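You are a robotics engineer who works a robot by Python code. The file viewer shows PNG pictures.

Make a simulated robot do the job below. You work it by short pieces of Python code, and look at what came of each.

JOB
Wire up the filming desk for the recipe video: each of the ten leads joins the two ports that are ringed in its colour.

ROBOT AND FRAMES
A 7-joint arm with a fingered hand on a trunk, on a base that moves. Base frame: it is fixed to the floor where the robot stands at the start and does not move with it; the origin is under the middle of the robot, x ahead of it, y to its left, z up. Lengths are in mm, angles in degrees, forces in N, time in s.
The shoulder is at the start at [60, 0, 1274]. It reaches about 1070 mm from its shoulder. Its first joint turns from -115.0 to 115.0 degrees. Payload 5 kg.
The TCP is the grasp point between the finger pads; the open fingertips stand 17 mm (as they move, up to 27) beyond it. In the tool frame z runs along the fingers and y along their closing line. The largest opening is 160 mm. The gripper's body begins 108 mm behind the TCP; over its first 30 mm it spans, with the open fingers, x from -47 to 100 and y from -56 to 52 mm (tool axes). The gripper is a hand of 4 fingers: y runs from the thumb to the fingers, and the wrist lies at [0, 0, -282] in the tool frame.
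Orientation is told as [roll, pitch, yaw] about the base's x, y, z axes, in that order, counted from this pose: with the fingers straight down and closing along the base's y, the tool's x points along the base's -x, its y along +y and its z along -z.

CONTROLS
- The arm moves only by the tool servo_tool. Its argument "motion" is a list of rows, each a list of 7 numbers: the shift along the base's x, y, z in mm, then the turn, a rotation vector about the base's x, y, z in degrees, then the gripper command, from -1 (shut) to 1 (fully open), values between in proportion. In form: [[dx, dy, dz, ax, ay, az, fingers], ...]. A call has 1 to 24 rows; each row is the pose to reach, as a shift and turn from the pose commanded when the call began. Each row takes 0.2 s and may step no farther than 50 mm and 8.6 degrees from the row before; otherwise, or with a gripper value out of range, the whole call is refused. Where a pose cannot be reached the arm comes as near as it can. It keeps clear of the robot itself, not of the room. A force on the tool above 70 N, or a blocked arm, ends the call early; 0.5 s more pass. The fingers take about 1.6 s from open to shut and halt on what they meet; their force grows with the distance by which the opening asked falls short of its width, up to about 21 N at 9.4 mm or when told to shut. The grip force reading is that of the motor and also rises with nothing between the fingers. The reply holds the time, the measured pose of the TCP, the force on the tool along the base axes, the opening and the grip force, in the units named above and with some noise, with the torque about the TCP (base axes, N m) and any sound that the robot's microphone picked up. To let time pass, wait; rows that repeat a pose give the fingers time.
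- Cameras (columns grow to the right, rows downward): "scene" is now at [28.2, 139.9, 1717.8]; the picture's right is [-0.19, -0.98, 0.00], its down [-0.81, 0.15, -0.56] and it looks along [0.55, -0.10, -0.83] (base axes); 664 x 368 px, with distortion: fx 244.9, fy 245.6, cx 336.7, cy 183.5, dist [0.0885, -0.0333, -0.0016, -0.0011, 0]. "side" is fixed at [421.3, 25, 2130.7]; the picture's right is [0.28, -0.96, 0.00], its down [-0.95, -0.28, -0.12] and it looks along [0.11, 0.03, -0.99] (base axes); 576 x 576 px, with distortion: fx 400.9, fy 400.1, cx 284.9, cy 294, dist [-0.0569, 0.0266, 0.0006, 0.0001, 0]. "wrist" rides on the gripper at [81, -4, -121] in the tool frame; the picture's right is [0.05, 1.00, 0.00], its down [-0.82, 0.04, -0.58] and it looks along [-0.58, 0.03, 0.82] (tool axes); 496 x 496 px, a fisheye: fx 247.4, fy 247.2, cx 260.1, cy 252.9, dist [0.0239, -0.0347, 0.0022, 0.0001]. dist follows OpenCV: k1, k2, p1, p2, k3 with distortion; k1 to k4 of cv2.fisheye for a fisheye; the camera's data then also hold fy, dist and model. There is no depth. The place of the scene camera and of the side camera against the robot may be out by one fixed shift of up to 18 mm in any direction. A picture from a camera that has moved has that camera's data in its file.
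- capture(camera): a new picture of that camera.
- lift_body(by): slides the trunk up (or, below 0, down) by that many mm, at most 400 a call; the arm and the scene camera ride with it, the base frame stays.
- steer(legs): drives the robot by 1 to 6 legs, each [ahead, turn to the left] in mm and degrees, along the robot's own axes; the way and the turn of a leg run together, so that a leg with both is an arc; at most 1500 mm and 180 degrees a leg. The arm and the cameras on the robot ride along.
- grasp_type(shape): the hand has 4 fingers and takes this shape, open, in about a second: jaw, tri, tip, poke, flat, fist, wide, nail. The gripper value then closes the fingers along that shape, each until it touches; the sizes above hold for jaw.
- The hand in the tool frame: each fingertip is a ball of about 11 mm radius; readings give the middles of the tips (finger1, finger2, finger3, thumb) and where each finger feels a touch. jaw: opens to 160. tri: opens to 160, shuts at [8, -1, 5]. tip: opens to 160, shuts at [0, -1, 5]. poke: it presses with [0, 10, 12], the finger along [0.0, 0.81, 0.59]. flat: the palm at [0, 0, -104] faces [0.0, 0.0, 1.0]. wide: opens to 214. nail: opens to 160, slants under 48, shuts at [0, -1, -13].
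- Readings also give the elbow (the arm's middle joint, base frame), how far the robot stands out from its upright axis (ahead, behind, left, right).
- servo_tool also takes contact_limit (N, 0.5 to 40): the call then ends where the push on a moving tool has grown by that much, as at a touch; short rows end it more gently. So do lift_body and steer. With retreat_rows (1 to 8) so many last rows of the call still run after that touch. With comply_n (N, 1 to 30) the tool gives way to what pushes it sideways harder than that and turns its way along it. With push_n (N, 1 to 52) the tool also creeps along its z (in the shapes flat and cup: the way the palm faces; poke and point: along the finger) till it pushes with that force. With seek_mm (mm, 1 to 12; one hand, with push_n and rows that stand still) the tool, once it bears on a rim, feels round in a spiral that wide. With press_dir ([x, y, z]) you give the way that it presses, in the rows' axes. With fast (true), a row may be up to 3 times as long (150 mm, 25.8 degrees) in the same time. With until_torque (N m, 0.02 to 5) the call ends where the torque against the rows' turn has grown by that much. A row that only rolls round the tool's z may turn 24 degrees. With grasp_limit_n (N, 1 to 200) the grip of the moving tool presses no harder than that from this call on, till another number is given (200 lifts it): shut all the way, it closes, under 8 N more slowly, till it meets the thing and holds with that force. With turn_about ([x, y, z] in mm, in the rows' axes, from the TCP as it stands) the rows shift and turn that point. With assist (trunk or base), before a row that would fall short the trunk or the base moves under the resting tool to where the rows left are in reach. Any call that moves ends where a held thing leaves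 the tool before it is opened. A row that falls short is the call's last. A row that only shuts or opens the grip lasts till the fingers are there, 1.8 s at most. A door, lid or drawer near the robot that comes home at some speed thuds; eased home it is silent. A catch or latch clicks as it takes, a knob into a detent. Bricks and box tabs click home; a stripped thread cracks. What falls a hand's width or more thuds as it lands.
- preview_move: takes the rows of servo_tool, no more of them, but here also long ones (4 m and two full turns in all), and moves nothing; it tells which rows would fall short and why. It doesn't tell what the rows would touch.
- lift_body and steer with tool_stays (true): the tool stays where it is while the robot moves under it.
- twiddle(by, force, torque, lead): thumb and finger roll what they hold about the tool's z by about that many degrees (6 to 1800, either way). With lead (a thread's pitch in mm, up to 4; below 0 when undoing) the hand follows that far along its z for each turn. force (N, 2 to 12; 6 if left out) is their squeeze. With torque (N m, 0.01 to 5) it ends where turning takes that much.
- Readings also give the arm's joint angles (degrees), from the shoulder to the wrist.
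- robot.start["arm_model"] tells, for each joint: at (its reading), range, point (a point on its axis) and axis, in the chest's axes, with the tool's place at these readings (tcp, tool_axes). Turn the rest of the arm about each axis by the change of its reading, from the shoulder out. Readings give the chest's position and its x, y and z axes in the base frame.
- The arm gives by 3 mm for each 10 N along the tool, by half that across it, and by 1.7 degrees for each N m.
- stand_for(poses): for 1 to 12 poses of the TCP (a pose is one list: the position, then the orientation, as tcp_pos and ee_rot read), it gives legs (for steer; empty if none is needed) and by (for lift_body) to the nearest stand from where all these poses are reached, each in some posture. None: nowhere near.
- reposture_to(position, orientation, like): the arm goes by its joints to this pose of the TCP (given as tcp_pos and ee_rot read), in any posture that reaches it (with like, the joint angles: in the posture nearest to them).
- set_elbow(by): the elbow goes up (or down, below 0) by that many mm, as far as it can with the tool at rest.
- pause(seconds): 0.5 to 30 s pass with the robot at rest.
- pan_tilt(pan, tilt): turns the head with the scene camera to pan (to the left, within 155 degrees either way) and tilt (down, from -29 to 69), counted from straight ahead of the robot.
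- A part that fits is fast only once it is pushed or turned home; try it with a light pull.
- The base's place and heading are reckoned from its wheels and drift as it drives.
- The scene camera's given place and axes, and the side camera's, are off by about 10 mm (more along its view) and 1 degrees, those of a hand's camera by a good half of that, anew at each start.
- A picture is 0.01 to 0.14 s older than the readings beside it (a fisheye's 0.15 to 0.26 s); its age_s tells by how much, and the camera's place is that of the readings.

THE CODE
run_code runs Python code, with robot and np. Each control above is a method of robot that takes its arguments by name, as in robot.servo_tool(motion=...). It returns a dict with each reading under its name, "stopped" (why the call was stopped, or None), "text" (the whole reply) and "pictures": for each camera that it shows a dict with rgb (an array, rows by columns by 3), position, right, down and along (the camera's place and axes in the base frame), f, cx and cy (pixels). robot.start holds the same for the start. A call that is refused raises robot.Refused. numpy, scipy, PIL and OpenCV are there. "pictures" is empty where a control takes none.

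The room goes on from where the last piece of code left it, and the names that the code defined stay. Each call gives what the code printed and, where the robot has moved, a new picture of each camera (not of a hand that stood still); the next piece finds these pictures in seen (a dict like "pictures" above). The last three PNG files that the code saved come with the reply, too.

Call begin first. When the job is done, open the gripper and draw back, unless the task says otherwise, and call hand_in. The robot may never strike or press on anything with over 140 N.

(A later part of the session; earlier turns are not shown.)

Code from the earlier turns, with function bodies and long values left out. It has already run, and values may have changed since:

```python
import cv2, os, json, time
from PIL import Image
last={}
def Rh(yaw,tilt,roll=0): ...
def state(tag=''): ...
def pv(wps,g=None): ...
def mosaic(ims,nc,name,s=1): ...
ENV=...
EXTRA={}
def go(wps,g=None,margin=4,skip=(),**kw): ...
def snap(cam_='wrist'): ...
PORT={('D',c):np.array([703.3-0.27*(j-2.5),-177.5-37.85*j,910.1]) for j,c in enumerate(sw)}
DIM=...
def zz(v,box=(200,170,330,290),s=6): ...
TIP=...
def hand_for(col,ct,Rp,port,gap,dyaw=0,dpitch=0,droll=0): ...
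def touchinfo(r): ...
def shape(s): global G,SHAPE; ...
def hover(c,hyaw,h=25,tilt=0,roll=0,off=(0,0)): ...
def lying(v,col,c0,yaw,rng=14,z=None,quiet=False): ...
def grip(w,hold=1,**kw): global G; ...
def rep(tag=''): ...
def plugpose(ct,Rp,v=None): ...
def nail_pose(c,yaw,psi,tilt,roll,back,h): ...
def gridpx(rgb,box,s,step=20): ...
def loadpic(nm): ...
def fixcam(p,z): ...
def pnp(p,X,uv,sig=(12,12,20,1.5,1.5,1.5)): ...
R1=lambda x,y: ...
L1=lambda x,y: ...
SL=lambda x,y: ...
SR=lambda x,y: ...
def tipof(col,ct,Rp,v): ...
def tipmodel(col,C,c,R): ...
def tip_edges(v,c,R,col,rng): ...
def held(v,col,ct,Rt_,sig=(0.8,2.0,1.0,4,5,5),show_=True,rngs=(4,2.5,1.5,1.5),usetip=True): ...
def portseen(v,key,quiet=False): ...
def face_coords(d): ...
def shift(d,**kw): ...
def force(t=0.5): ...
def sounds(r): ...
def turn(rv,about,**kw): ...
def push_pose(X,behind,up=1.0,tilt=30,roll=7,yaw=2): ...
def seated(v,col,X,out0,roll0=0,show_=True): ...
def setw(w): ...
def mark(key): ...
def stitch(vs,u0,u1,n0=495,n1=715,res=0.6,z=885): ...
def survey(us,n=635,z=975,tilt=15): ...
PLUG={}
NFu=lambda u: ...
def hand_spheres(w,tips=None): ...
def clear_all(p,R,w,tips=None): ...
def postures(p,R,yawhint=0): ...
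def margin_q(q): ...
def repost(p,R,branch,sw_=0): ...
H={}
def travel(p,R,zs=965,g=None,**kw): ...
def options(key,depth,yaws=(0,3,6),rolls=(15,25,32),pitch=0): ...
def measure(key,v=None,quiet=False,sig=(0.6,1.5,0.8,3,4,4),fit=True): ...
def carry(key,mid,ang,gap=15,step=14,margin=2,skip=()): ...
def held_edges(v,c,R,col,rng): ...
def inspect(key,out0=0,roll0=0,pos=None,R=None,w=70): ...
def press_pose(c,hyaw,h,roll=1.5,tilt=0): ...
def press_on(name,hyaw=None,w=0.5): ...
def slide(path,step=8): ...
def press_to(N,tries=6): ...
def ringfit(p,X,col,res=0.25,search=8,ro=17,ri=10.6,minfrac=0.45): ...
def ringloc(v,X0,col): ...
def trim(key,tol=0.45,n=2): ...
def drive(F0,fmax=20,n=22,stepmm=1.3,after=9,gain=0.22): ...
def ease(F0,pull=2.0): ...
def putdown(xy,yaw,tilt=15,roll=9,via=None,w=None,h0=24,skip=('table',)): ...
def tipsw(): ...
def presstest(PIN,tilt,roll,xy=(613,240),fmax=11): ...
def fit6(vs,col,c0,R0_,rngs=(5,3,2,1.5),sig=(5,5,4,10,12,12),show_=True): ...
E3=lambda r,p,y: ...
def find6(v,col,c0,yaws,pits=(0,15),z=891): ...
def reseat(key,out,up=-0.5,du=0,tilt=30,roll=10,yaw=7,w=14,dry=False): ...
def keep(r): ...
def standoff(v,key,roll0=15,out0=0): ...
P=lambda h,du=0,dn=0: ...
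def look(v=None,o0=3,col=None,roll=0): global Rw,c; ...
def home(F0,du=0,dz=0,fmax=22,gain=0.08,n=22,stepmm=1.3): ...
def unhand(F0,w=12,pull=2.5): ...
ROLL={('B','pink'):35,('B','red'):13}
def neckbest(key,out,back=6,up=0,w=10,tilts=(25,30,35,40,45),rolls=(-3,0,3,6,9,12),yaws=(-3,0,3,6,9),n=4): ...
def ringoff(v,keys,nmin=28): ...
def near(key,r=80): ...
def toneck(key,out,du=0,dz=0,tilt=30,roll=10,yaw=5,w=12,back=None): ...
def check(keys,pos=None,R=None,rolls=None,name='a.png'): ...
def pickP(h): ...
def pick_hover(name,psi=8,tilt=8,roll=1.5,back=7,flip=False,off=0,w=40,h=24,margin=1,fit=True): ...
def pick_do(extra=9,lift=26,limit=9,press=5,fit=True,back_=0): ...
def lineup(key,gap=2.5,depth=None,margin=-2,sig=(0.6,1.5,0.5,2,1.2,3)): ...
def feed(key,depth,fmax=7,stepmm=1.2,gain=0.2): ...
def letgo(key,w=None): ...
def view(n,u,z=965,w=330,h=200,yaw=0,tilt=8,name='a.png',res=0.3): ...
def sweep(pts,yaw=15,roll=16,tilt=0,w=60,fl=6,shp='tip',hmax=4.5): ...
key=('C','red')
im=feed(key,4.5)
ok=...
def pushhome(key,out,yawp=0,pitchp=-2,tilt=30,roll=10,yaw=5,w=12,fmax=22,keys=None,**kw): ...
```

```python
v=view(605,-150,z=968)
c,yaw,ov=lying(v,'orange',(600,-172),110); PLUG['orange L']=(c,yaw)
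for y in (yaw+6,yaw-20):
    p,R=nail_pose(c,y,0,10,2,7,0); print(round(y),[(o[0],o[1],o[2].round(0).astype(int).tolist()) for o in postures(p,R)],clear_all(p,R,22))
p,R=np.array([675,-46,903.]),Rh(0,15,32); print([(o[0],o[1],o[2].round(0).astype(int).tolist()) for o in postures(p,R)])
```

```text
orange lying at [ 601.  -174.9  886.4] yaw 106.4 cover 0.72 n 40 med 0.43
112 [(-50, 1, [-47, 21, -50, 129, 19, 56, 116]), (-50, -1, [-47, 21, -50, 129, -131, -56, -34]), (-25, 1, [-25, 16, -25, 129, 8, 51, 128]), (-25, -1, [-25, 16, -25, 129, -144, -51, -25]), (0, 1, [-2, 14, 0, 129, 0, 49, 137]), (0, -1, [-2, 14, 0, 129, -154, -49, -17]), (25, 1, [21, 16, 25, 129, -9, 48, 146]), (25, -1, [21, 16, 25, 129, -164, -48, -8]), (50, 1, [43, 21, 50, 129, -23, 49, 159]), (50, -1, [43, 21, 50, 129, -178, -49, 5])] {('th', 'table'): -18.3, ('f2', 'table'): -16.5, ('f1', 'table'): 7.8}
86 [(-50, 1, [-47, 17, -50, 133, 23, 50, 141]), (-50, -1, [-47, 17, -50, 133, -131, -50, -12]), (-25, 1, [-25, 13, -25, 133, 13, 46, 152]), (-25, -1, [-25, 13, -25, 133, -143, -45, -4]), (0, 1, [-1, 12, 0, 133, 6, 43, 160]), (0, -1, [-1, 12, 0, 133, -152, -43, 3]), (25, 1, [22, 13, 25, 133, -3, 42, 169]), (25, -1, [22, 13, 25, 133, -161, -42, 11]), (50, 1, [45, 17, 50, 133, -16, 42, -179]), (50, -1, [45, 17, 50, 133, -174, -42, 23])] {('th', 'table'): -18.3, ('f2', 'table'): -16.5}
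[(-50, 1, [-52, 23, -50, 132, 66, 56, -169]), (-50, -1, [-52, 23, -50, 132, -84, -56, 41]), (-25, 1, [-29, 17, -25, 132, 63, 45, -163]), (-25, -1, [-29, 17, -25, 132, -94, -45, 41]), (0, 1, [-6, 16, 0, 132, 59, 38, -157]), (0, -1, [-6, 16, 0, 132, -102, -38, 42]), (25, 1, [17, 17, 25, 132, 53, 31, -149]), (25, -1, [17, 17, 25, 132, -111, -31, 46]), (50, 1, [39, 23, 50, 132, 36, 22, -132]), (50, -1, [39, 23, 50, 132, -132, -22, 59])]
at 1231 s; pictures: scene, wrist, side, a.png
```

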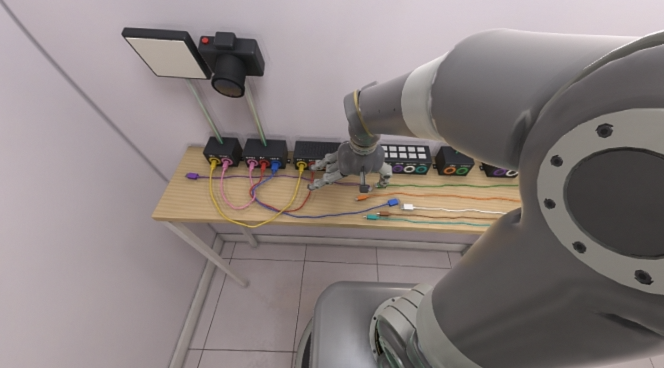

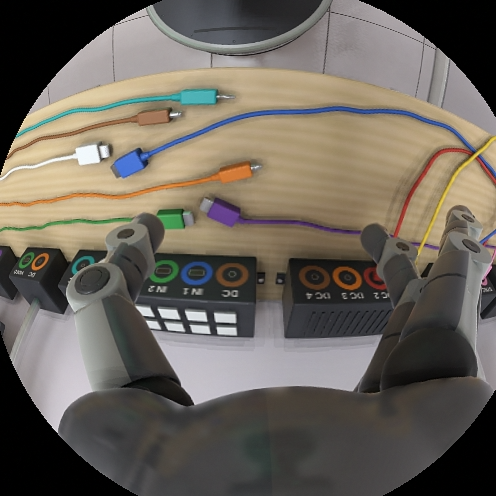

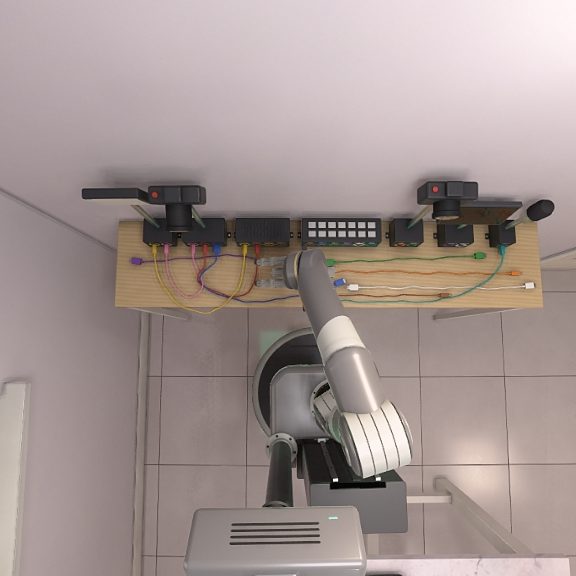

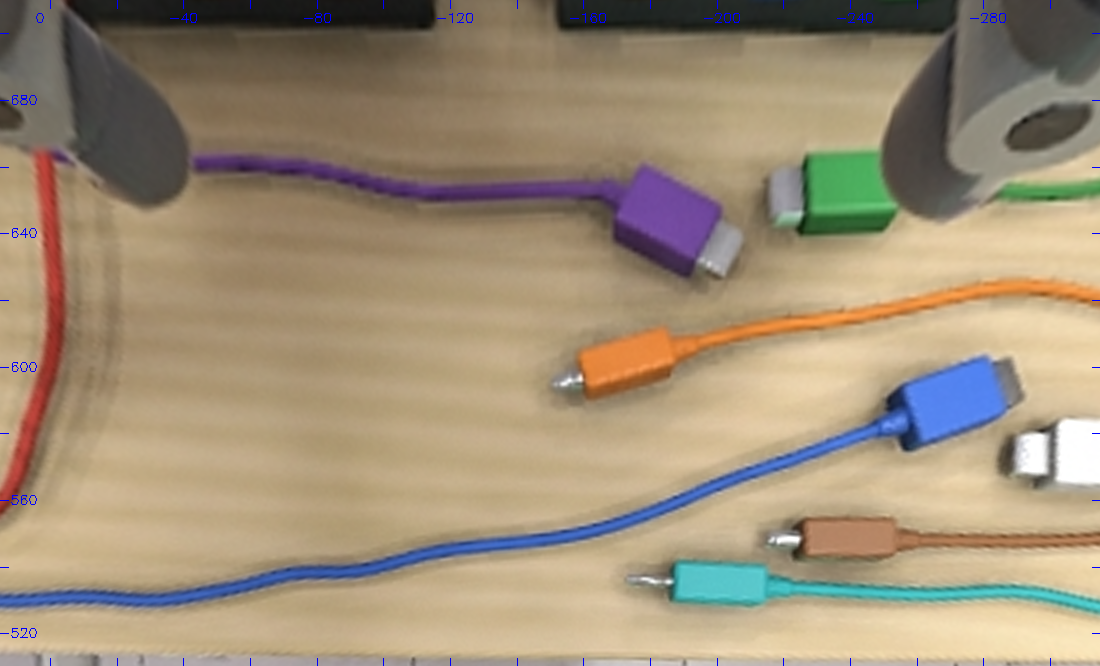

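```python
vs=sweep([(671,-118),(650,-112),(600,-85),(568,-72)],yaw=22,roll=18)
mosaic([zz(x,(110,130,370,330),3) for x in vs],2,'b.png')
v=view(600,-120)
```

```text
thumb down at 1.5
   th at [-0.9, -48.7, 18.7] rel [-1.8 -4.8 14.6] world [ 672.2 -118.2  878.7]
swept p [553.9 -33.9 912.7] rpy [17.9  0.  22. ] F [0.1 0.1 0.2] w 60.4 f 0.1 q [ -34    9  -16  132   16   52 -129]
at 1251 s; pictures: scene, wrist, side, b.png, a.png
```

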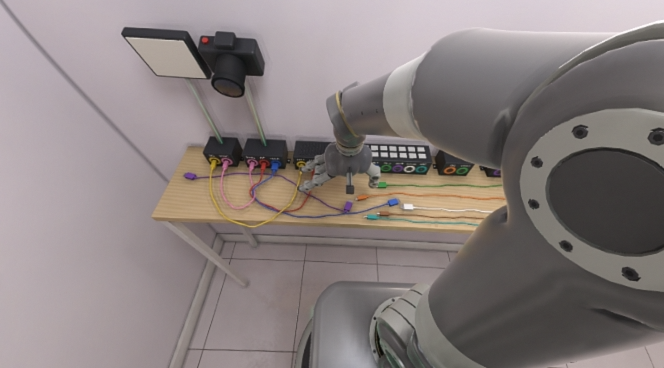

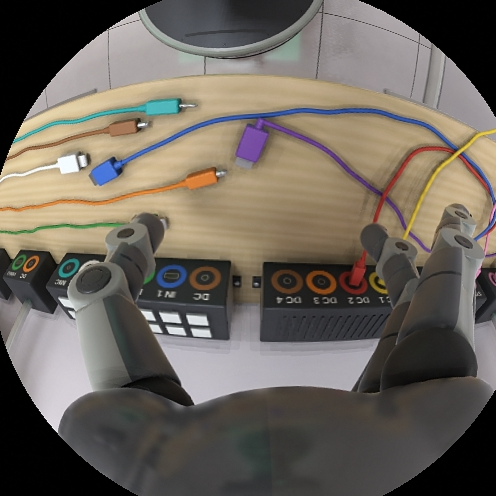

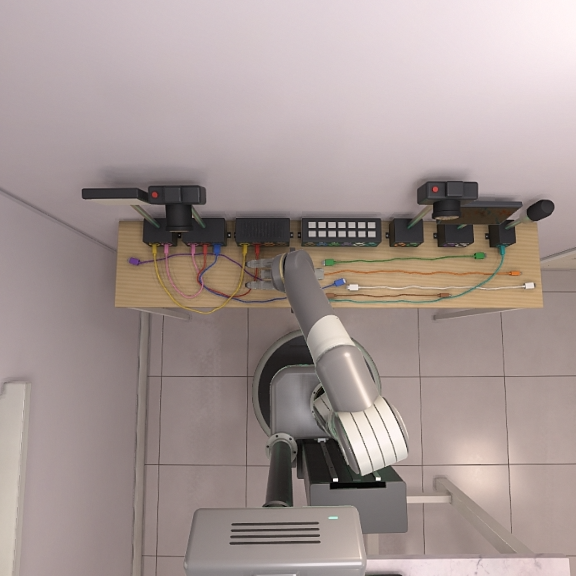

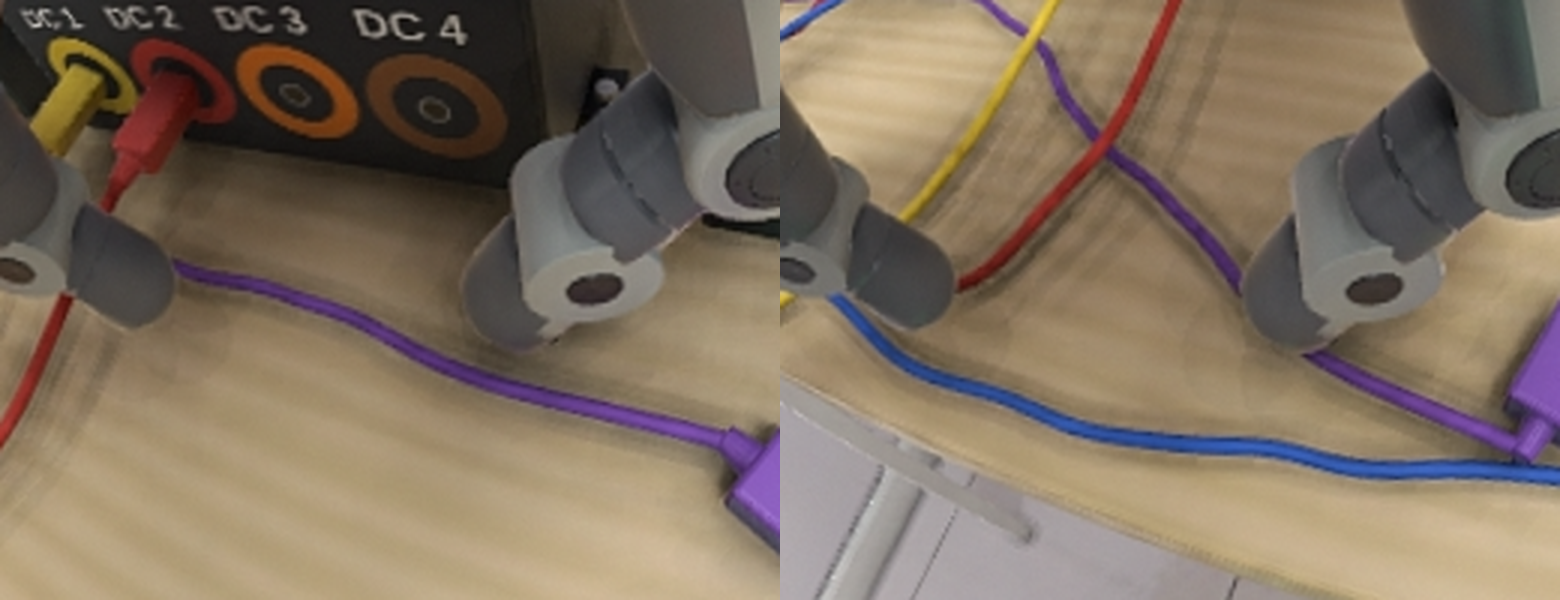

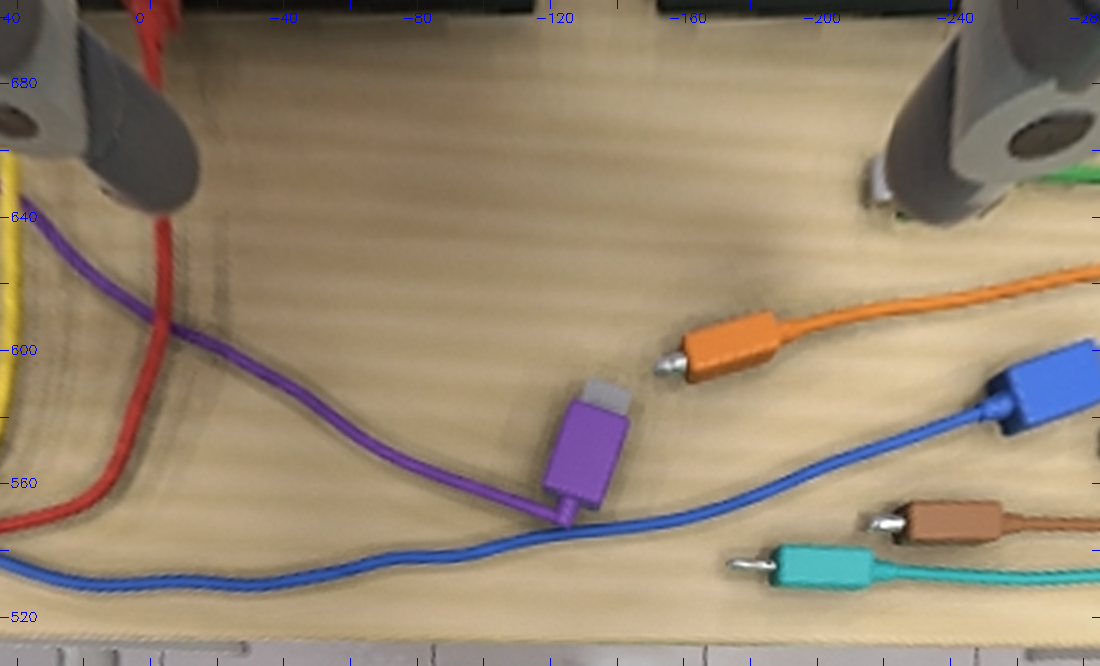

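```python
c,yaw,ov=lying(v,'purple',(569,-130),-21); PLUG['purple R']=(c,yaw)
pp=nail_pose(c,yaw,10,5,1.5,6,0); pf=(np.array([672,-613,902.]),Rh(10,8,2))
for p,R in (pp,(np.array([650,-350,950.]),Rh(-20,6,5)),pf): print([(o[0],o[1],o[2].round(0).astype(int).tolist()) for o in postures(p,R)])
print(pv([(np.array([570,-127,950.]),pp[1]),(np.array([640,-200,960.]),Rh(-20,5,5)),(np.array([650,-580,960.]),Rh(-10,6,5)),pf])); state()
```

```text
purple lying at [ 567.4 -130.5  886.5] yaw -19.2 cover 0.82 n 51 med 0.17
[(-50, 1, [-68, 8, -50, 141, 3, 34, -80]), (-50, -1, [-68, 8, -50, 141, -160, -34, 117]), (-25, 1, [-44, 6, -25, 141, -5, 33, -72]), (-25, -1, [-44, 6, -25, 141, -168, -33, 124]), (0, 1, [-19, 5, 0, 141, -11, 33, -67]), (0, -1, [-19, 5, 0, 141, -174, -33, 130]), (25, 1, [5, 6, 25, 141, -16, 33, -62]), (25, -1, [5, 6, 25, 141, -179, -33, 135]), (50, 1, [29, 8, 50, 141, -24, 34, -55]), (50, -1, [29, 8, 50, 141, 173, -34, 142])]
[(-50, 1, [-29, 10, -50, 126, 5, 51, -116]), (-50, -1, [-29, 10, -50, 126, -148, -51, 90]), (-25, 1, [-6, 7, -25, 126, -1, 49, -110]), (-25, -1, [-6, 7, -25, 126, -155, -49, 96]), (0, 1, [18, 7, 0, 126, -6, 49, -106]), (0, -1, [18, 7, 0, 126, -160, -49, 100]), (25, 1, [42, 7, 25, 126, -10, 48, -101]), (25, -1, [42, 7, 25, 126, -165, -48, 104]), (50, 1, [65, 10, 50, 126, -17, 49, -95]), (50, -1, [65, 10, 50, 126, -172, -49, 111])]
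[(-50, 1, [8, 41, -50, 99, 26, 69, 165]), (-50, -1, [8, 41, -50, 99, -115, -69, 24]), (-25, 1, [25, 33, -25, 99, 11, 60, -179]), (-25, -1, [25, 33, -25, 99, -137, -60, 33]), (0, 1, [44, 30, 0, 99, -5, 56, -166]), (0, -1, [44, 30, 0, 99, -155, -56, 44]), (25, 1, [64, 33, 25, 99, -23, 56, -152]), (25, -1, [64, 33, 25, 99, -173, -56, 58]), (50, 1, [81, 41, 50, 99, -45, 61, -138]), (50, -1, [81, 41, 50, 99, 167, -61, 75])]
(18, 'every row is in reach')
 p [ 600.9 -119.9  966. ] rpy [ 0.1 -7.9 -0.1] F [0.1 0.2 0. ] w 129.0 f 0.0 q [-36  -2 -16 132 -18  49 -79]
at 1251 s; pictures: scene, wrist, side
```

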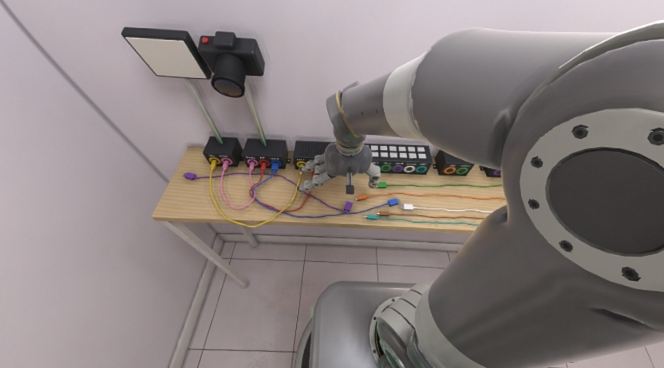

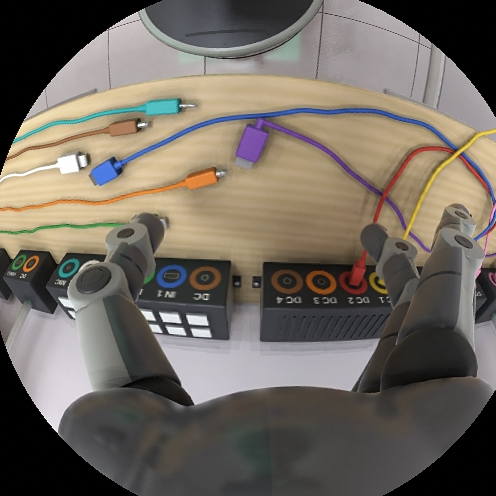

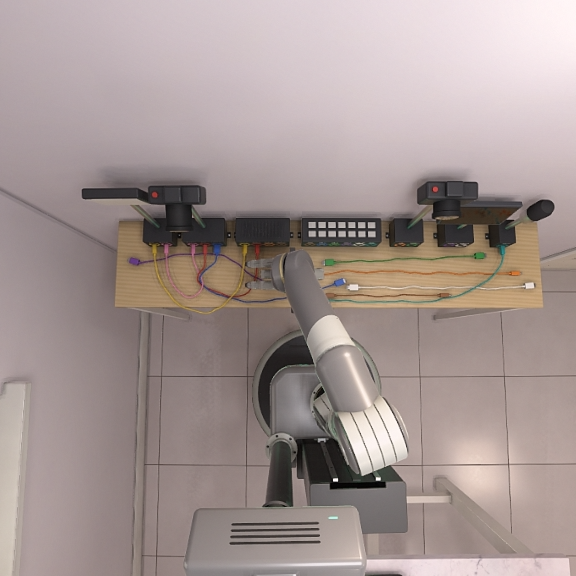

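```python
v,ov=pick_hover('purple R',psi=11,tilt=4,roll=1.5,back=8)
ims=pick_do(extra=6,lift=28,limit=8,press=7); rep(); mosaic([cv2.resize(ov,(648,648))]+ims,3,'a.png',0.8)
key=('F','purple'); options(key,5,yaws=(0,3,6),rolls=(0,3),pitch=-3)
```

```text
purple lying at [ 566.7 -129.4  886.5] yaw -18.9 cover 0.78 n 50 med 0.36
hover p [ 561.4 -125.4  900.8] rpy [ 1.4 -4.1 -8.1] F [-0.1  0.5  0. ] w 39.6 f 0.0 q [-34   2 -16 140 -10  39 -72]
{}
down: pinch height 13.6 off [-9.  -0.6  7.6]
lifted p [ 559.2 -126.6  906.6] rpy [ 1.6 -3.8 -7.7] F [ 0.3 -0.3 -0.4] w 13.2 f 7.9 q [-34   2 -15 140 -10  40 -73]
purple held: d [-1.5  0.1 -0.6 -0.3  1.8  5.8] n 65 6 med 0.22 rpy [-1.4  2.2 -6.8] pinch [-6.5 -0.3  6.2]
skew -0.7
 p [ 559.2 -126.6  906.6] rpy [ 1.6 -3.8 -7.7] F [ 0.3 -0.3 -0.4] w 13.2 f 7.9 q [-34   2 -15 140 -10  40 -73]
   tips [[29.6, 95.2, 3.5], [0.7, 16.2, -12.2], [-29.9, 93.8, 4.1], [0.4, -20.4, -14.3]]
   f2 at [0.5, 7.0, -10.3] rel [-0.2 -9.2  1.9] world [ 559.  -119.8  917. ]
   th at [-1.0, -10.8, -9.8] rel [-1.4  9.6  4.5] world [ 558.1 -137.7  916.1]
roll 0 yaw 0 [ 3. -9. -1.] {('f3', 'E'): -13.9, ('f1', 'table'): 8.2}
roll 0 yaw 3 [ 3. -9.  2.] {('f3', 'E'): -12.4, ('f1', 'table'): 8.2, ('th', 'F'): 11.2}
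roll 0 yaw 6 [ 3. -9.  5.] {('f3', 'E'): -8.6, ('f1', 'table'): 8.2, ('th', 'F'): 8.9}
roll 3 yaw 0 [ 6. -9. -2.] {('f3', 'E'): -14.1}
roll 3 yaw 3 [ 6. -9.  1.] {('f3', 'E'): -12.4, ('th', 'F'): 11.0}
roll 3 yaw 6 [ 6. -9.  4.] {('f3', 'E'): -8.4, ('th', 'F'): 8.7}
at 1269 s; pictures: scene, wrist, side, a.png
```

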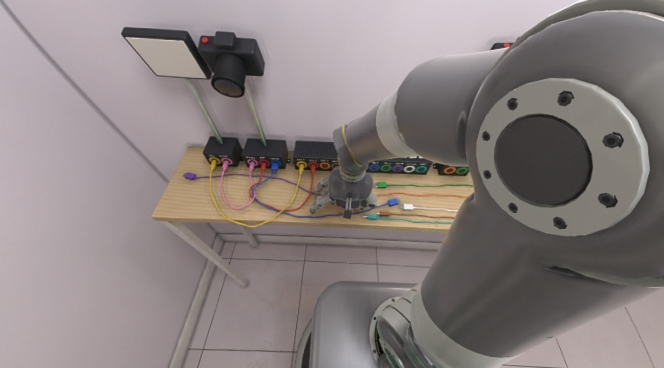

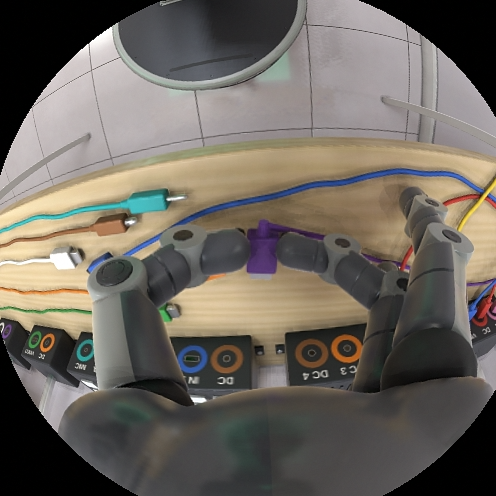

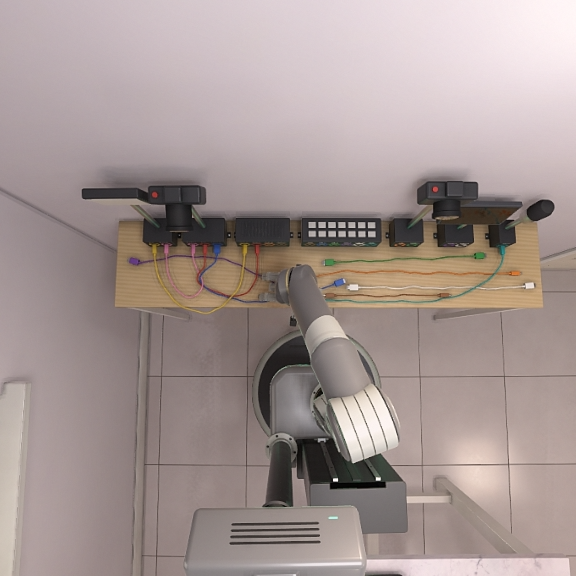

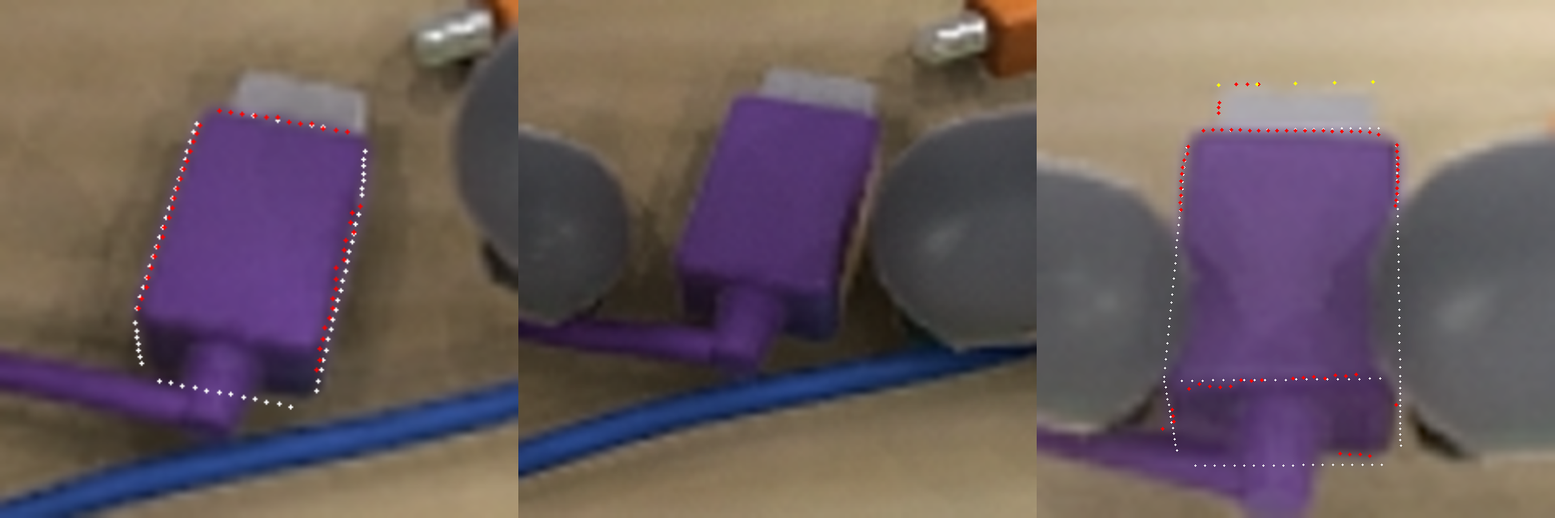

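```python
def sidecrop(name='b.png',box=(100,215,560,325),s=3.4):
    r=robot.capture(camera='side'); im=Image.fromarray(r['pictures']['side']['rgb']).crop(box); im=im.resize((int(im.width*s),int(im.height*s)),Image.LANCZOS); im.save(name); return np.array(im)
R=Rh(0,6,12)
go([((580,-132,935),Rh(-4,5,6)),((645,-160,945),R)],step=15,margin=2)
ims=[]
for u in (-270,-380):
    r=go([((648,u,945),R)],step=10,margin=2,contact_limit=2.5); state(); ims.append(sidecrop())
    if r['stopped']: break
mosaic(ims,1,'b.png')
```

```text
p [ 647.6 -269.7  944. ] rpy [11.4 -6.   0.1] F [0.2 1.3 0.4] w 13.2 f 8.4 q [ -12    8  -26  127    9   53 -134]
 p [ 647.8 -381.7  944. ] rpy [11.4 -6.   0.1] F [ 0.  -0.3  0.5] w 13.2 f 8.1 q [  -2   14  -32  121   10   60 -153]
at 1280 s; pictures: scene, wrist, side, b.png
```

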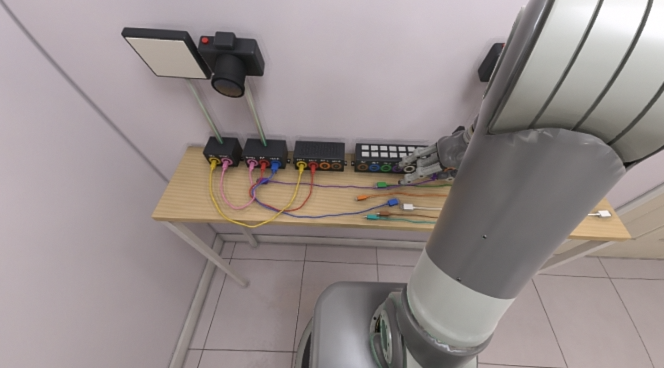

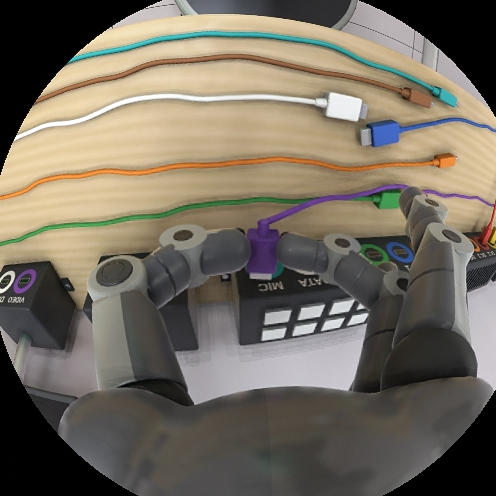

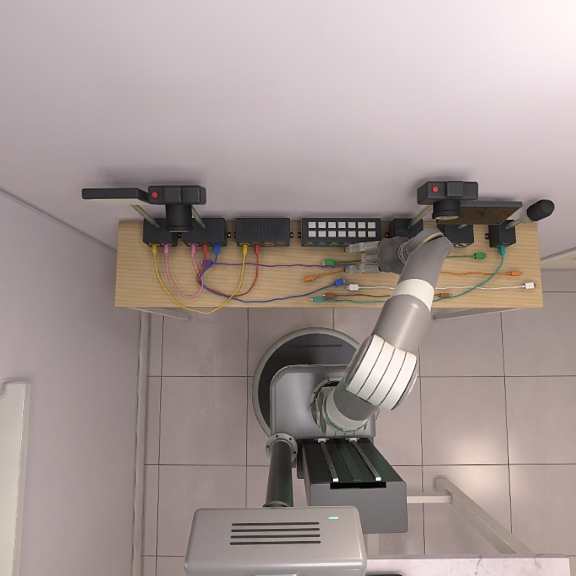

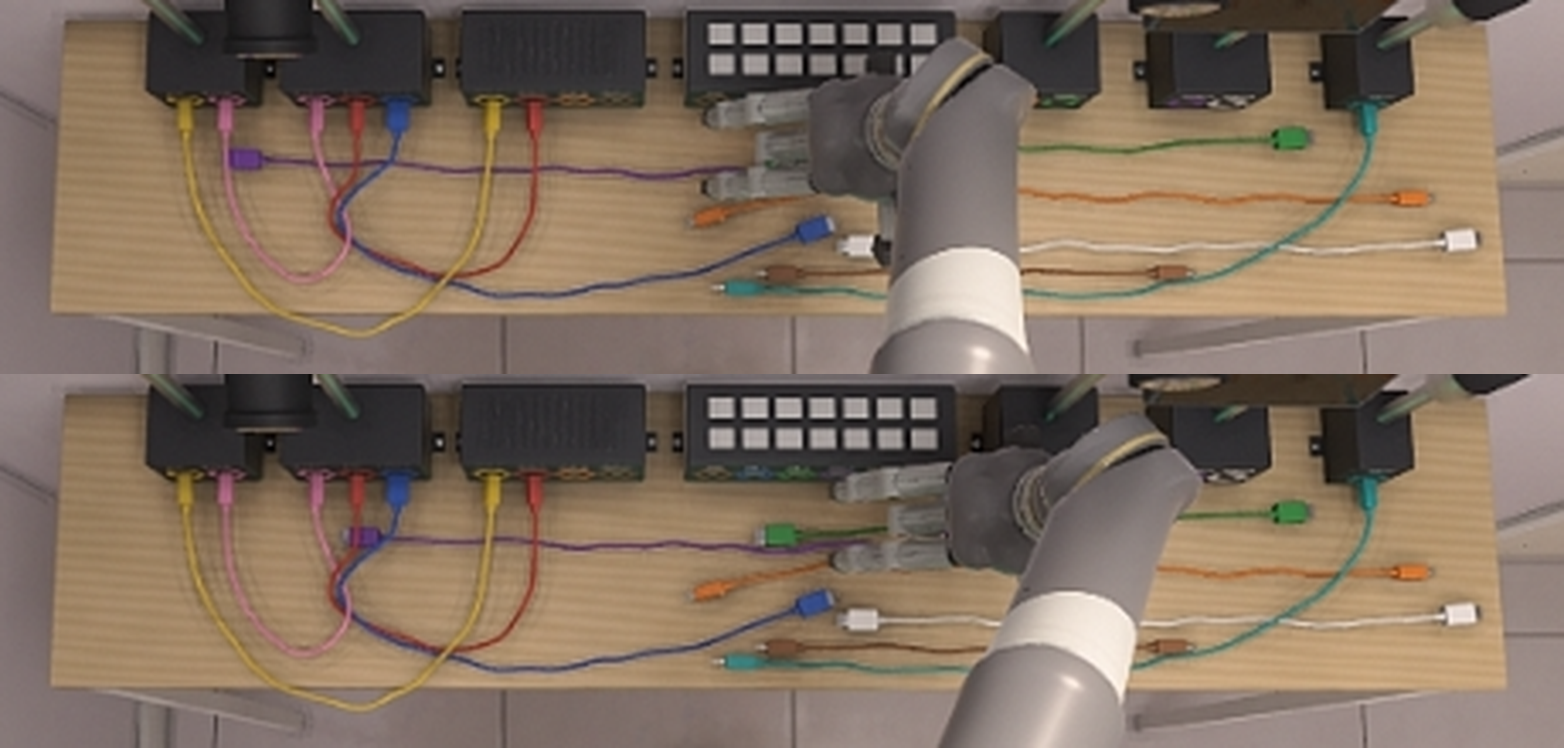

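```python
print(H.keys(), DIM, TIP, PORT, ENV, EXTRA)
sidecrop('b.png')
v=snap(); Image.fromarray(v['rgb']).resize((992,992)).save('a.png'); state()
```

```text
dict_keys(['name', 'col', 'psi', 'tilt', 'roll', 'back', 'flip', 'ct', 'Rp', 'v', 'ang', 'X', 'e', 'F0', 'out', 'W', 'hy', 'off', 'd']) {'teal': [28, 11.2, 11.2], 'pink': [28, 11.2, 11.2], 'orange': [28, 11.7, 11.7], 'brown': [28, 11.7, 11.7], 'red': [28, 11.7, 11.7], 'yellow': [28, 11.7, 11.7], 'green': [28, 18, 12], 'blue': [28, 18, 12], 'purple': [28, 18, 12], 'white': [28, 17, 12]} {'teal': (13.5, 3.5, 3.5), 'pink': (13.5, 3.5, 3.5), 'orange': (9, 5.5, 5.5), 'brown': (9, 5.5, 5.5), 'red': (9, 5.5, 5.5), 'yellow': (9, 5.5, 5.5), 'green': (9, 14, 4.5), 'blue': (9, 14, 4.5), 'purple': (9, 14, 4.5), 'white': (10, 12, 4.5)} {('D', 'brown'): array([ 704.29, -177.5 ,  910.1 ]), ('D', 'blue'): array([ 704.01, -215.35,  910.1 ]), ('D', 'green'): array([ 703.74, -253.2 ,  910.1 ]), ('D', 'purple'): array([ 703.46, -291.05,  910.1 ]), ('D', 'white'): array([ 703.18, -328.9 ,  910.1 ]), ('D', 'teal'): array([ 702.91, -366.75,  910.1 ]), ('E', 'orange'): array([ 702.24, -457.8 ,  909.7 ]), ('E', 'green'): array([ 701.97, -495.8 ,  909.7 ]), ('F', 'purple'): array([ 701.11, -613.5 ,  909.7 ]), ('F', 'white'): array([ 700.83, -651.5 ,  909.7 ]), ('G', 'teal'): array([ 699.87, -782.3 ,  909.7 ]), ('A', 'yellow'): array([707.83, 307.  , 909.7 ]), ('A', 'pink'): array([707.55, 269.  , 909.7 ]), ('B', 'pink'): array([706.94, 185.8 , 909.7 ]), ('B', 'red'): array([706.67, 148.  , 909.7 ]), ('B', 'blue'): array([706.39, 110.3 , 909.7 ]), ('C', 'yellow'): array([705.78,  26.  , 909.7 ]), ('C', 'red'): array([705.5, -12. , 909.7]), ('C', 'orange'): array([705.22, -50.  , 909.7 ]), ('C', 'brown'): array([704.94, -88.  , 909.7 ])} {'table':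 ([513, -912, 855], [810, 436, 880.5]), 'wall': ([815, -1200, 0], [900, 700, 2500]), 'wallL': ([-500, 590, 0], [900, 700, 2500]), 'A': ([707.688, 243, 880], [800, 333, 946]), 'B': ([706.666, 84, 880], [800, 212, 946]), 'C': ([705.3593000000001, -114, 880], [800, 52, 946]), 'D': ([703.59635, -393, 880], [800, -152, 950]), 'E': ([702.10715, -521, 880], [800, -432, 946]), 'F': ([700.96835, -677, 880], [800, -588, 946]), 'G': ([699.8733500000001, -808, 880], [800, -757, 946]), 'poleA': ([738, 275, 880], [755, 293, 1200]), 'poleB': ([738, 137, 880], [755, 155, 1200]), 'poleE': ([736, -486, 880], [753, -468, 1200]), 'poleG': ([736, -791, 880], [753, -773, 1020]), 'cam1': ([730, 85, 1190], [790, 210, 1290]), 'cam2': ([728, -538, 1195], [790, -417, 1290]), 'light': ([738, 215, 1170], [790, 350, 1300]), 'mon': ([737, -728, 1003], [775, -535, 1125]), 'mic': ([724, -803, 1010], [770, -758, 1143]), 'lens1': ([662, 112, 1175], [735, 182, 1262]), 'lens2': ([687, -510, 1192], [735, -441, 1262]), 'poleF': ([736, -641, 880], [753, -623, 1020])} {'pGteal': ([np.float64(672.2382), np.float64(-788.15), np.float64(903.7)], [np.float64(700.2382), np.float64(-776.4499999999999), np.float64(915.7)]), 'rGteal': ([np.float64(665.2382), np.float64(-785.5999999999999), np.float64(906.4000000000001)], [np.float64(672.2382), np.float64(-779.0), np.float64(913.0)]), 'pBpink': ([679, 177.8, 902], [707, 193.8, 917.6]), 'rBpink': ([np.float64(671.94194), np.float64(182.5), np.float64(906.4000000000001)], [np.float64(678.94194), np.float64(189.10000000000002), np.float64(913.0)]), 'pBblue': ([np.float64(678.39079), np.float64(101.3), np.float64(903.7)], [np.float64(706.39079), np.float64(119.3), np.float64(915.7)]), 'rBblue': ([np.float64(671.39079), np.float64(107.0), np.float64(906.4000000000001)], [np.float64(678.39079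), np.float64(113.6), np.float64(913.0)]), 'pBred': ([679, 140, 902], [707, 156, 917.6]), 'rBred': ([np.float64(671.666), np.float64(144.7), np.float64(906.4000000000001)], [np.float64(678.666), np.float64(151.3), np.float64(913.0)]), 'pAyellow': ([np.float64(679.8267000000001), np.float64(301.15), np.float64(903.7)], [np.float64(707.8267000000001), np.float64(312.85), np.float64(915.7)]), 'rAyellow': ([np.float64(672.8267000000001), np.float64(303.7), np.float64(906.4000000000001)], [np.float64(679.8267000000001), np.float64(310.3), np.float64(913.0)]), 'pApink': ([np.float64(679.5493), np.float64(263.4), np.float64(903.7)], [np.float64(707.5493), np.float64(274.6), np.float64(915.7)]), 'rApink': ([np.float64(672.5493), np.float64(265.7), np.float64(906.4000000000001)], [np.float64(679.5493), np.float64(272.3), np.float64(913.0)]), 'pCyellow': ([np.float64(677.7754), np.float64(20.15), np.float64(903.7)], [np.float64(705.7754), np.float64(31.85), np.float64(915.7)]), 'rCyellow': ([np.float64(670.7754), np.float64(22.7), np.float64(906.4000000000001)], [np.float64(677.7754), np.float64(29.3), np.float64(913.0)]), 'pCred': ([np.float64(677.498), np.float64(-17.85), np.float64(903.7)], [np.float64(705.498), np.float64(-6.15), np.float64(915.7)]), 'rCred': ([np.float64(670.498), np.float64(-15.3), np.float64(906.4000000000001)], [np.float64(677.498), np.float64(-8.7), np.float64(913.0)])}
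 p [ 647.9 -381.3  943.8] rpy [11.3 -6.   0.1] F [ 0.2 -0.3 -0.3] w 13.2 f 8.1 q [  -2   14  -32  121   10   60 -153]
at 1281 s; pictures: scene, wrist, side, b.png, a.png
```

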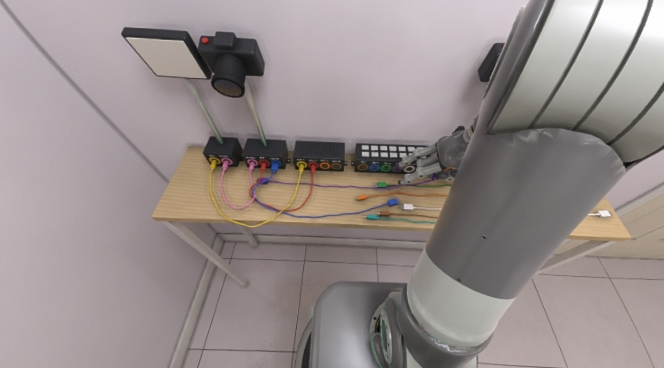

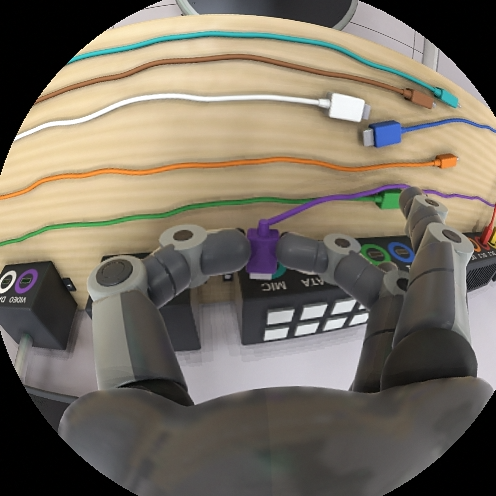

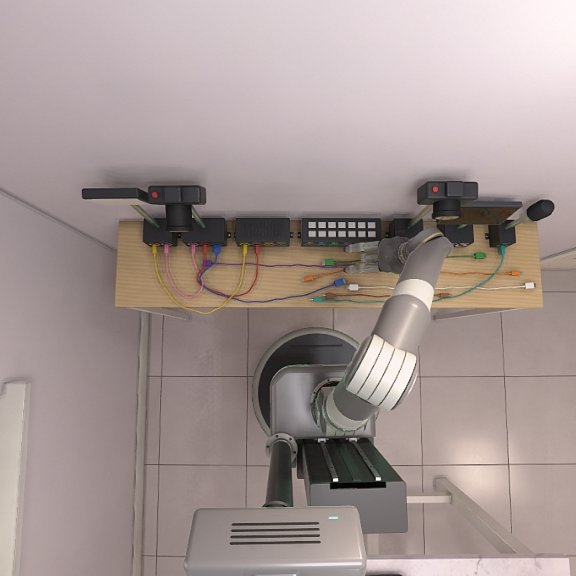

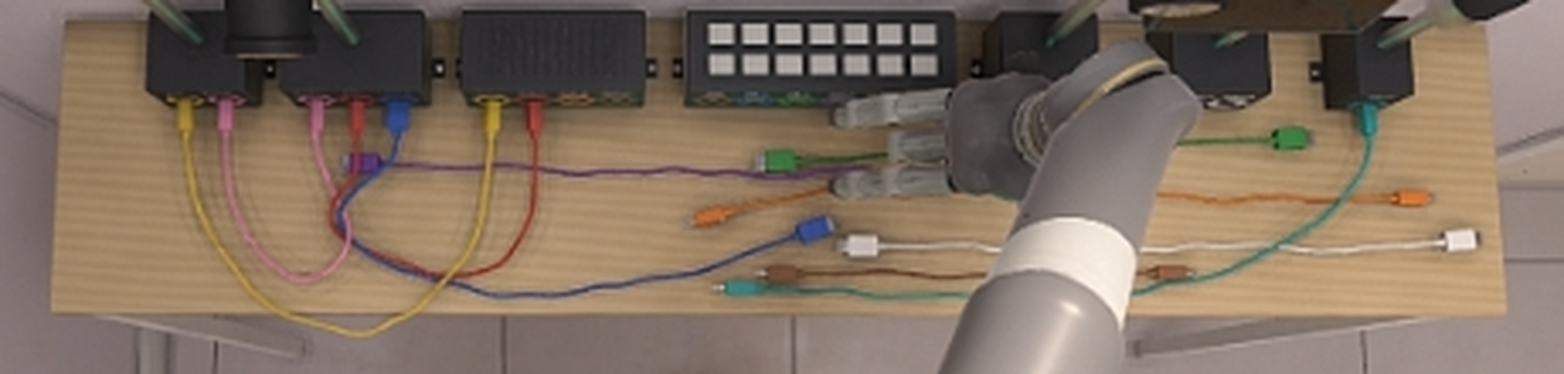

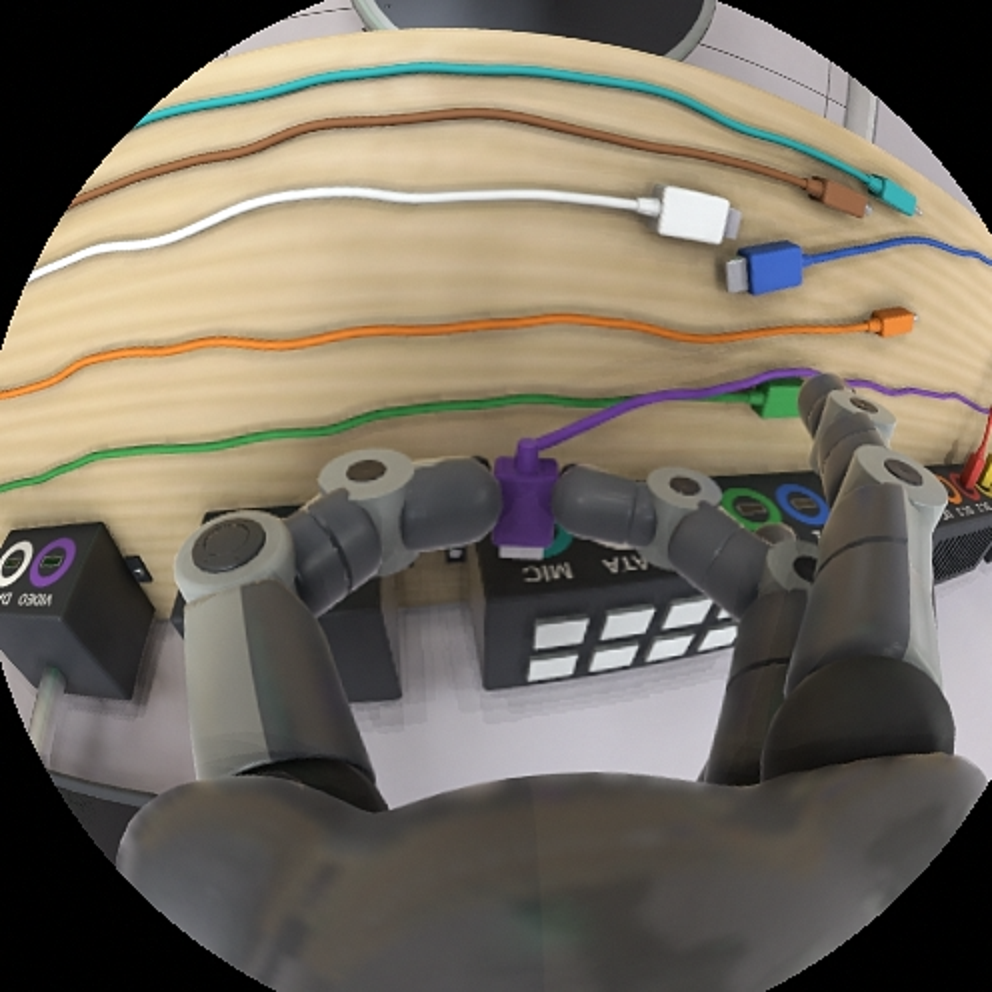

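```python
r=go([((646,-450,944),Rh(2,8,8)),((644,-510,944),Rh(4,8,8))],step=10,contact_limit=2.5,margin=2); state(); touchinfo(r)
sidecrop('b.png')
options(('F','purple'),5,yaws=(0,4,8,11),rolls=(-3,0,3,6))
```

```text
p [ 644.5 -512.1  943.7] rpy [ 7.5 -7.9  3.8] F [ 0.1 -0.  -0.7] w 13.2 f 7.9 q [  14   21  -30  111    9   63 -170]
   f2 at [0.2, 8.1, -9.8] rel [-0.5 -8.1  2.4] world [ 642.4 -505.5  954.3]
   th at [-0.7, -12.2, -10.2] rel [-1.1  8.2  4.1] world [ 645.  -525.5  952.2]
roll -3 yaw 0 [ 0. -6. -1.] {('f3', 'E'): -13.5, ('f1', 'table'): 6.0, ('f3', 'table'): 11.6}
roll -3 yaw 4 [ 0. -6.  3.] {('f3', 'E'): -11.8, ('f1', 'table'): 6.0, ('th', 'F'): 9.9, ('f3', 'table'): 11.6}
roll -3 yaw 8 [ 0. -6.  7.] {('f3', 'E'): -5.2, ('f1', 'table'): 6.0, ('th', 'F'): 6.7, ('f3', 'table'): 11.6}
roll -3 yaw 11 [ 0. -6. 10.] {('f3', 'E'): -0.3, ('th', 'F'): 3.5, ('f1', 'table'): 6.0, ('f3', 'table'): 11.6}
roll 0 yaw 0 [ 3. -6. -1.] {('f3', 'E'): -13.9, ('f1', 'table'): 11.1}
roll 0 yaw 4 [ 3. -6.  3.] {('f3', 'E'): -11.8, ('th', 'F'): 9.9, ('f1', 'table'): 11.1}
roll 0 yaw 8 [ 3. -6.  7.] {('f3', 'E'): -5.2, ('th', 'F'): 6.2, ('f1', 'table'): 11.1}
roll 0 yaw 11 [ 3. -6. 10.] {('f3', 'E'): -0.3, ('th', 'F'): 3.3, ('f1', 'table'): 11.1}
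roll 3 yaw 0 [ 6. -6. -2.] {('f3', 'E'): -14.1}
roll 3 yaw 4 [ 6. -6.  2.] {('f3', 'E'): -11.8, ('th', 'F'): 9.8}
roll 3 yaw 8 [ 6. -6.  6.] {('f3', 'E'): -5.2, ('th', 'F'): 6.4}
roll 3 yaw 11 [ 6. -6.  9.] {('f3', 'E'): -0.3, ('th', 'F'): 3.3}
roll 6 yaw 0 [ 9. -6. -2.] {('f3', 'E'): -14.0}
roll 6 yaw 4 [ 9. -6.  2.] {('f3', 'E'): -11.8, ('th', 'F'): 9.8}
roll 6 yaw 8 [ 9. -6.  6.] {('f3', 'E'): -5.2, ('th', 'F'): 6.3}
roll 6 yaw 11 [ 9. -6.  9.] {('f3', 'E'): -0.3, ('th', 'F'): 3.1}
at 1286 s; pictures: scene, wrist, side, b.png
```

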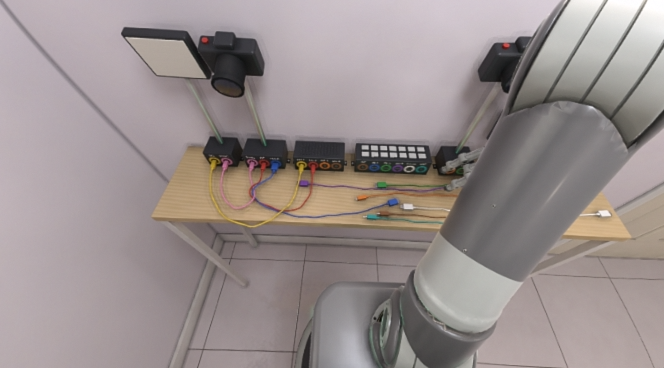

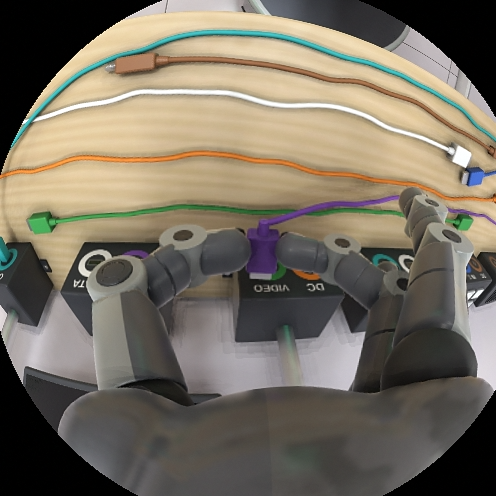

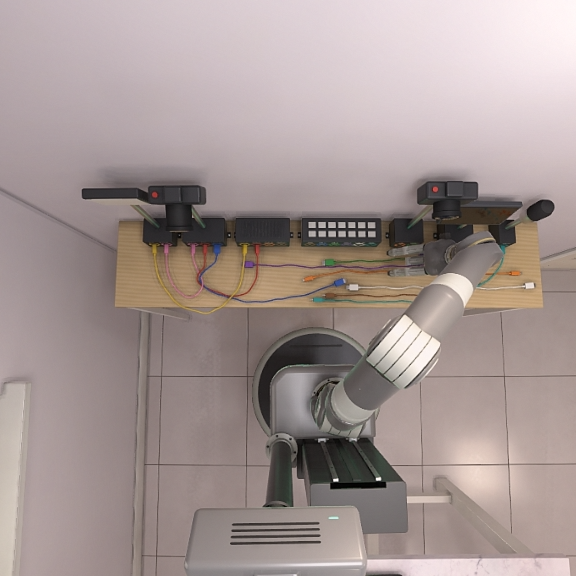

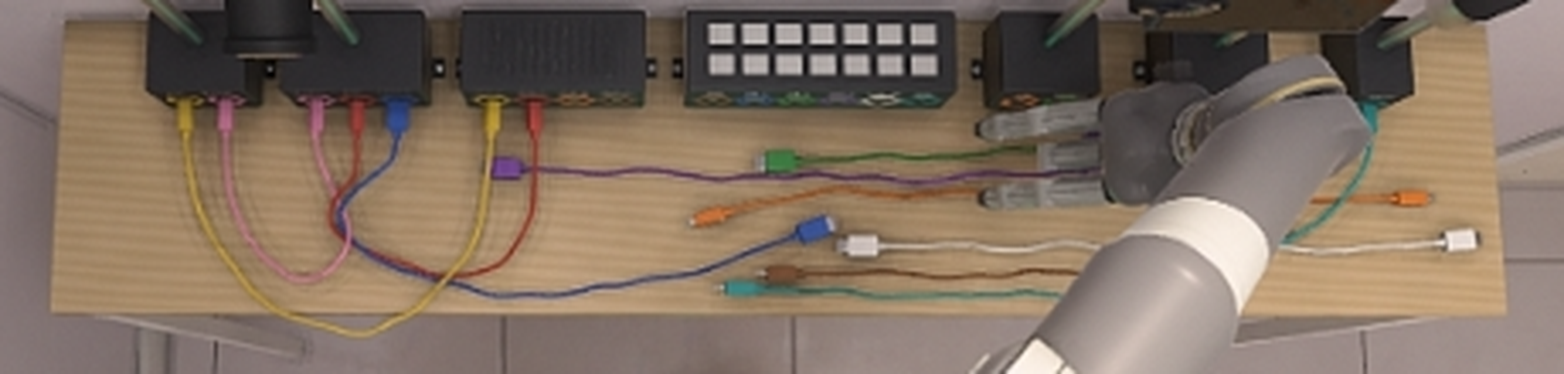

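```python
r=go([((642,-570,944),Rh(8,8,7)),((640,-630,944),Rh(10,8,6)),((636,-675,944),Rh(10,8,6))],step=10,contact_limit=2.5,margin=2); state(); touchinfo(r)
sidecrop('b.png')
```

```text
p [ 636.7 -674.5  942.1] rpy [ 5.7 -8.1  9.7] F [ 0.4 -0.5  0.1] w 12.4 f 8.0 q [  59   32    9   89  -14   71 -173]
   f2 at [-0.1, 6.9, -3.9] rel [ 0.1 -7.9  9.4] world [ 635.1 -668.3  946.6]
   th at [-0.1, -12.1, -3.0] rel [-0.5  8.3 11.3] world [ 638.7 -686.7  943.9]
at 1294 s; pictures: scene, wrist, side, b.png
```

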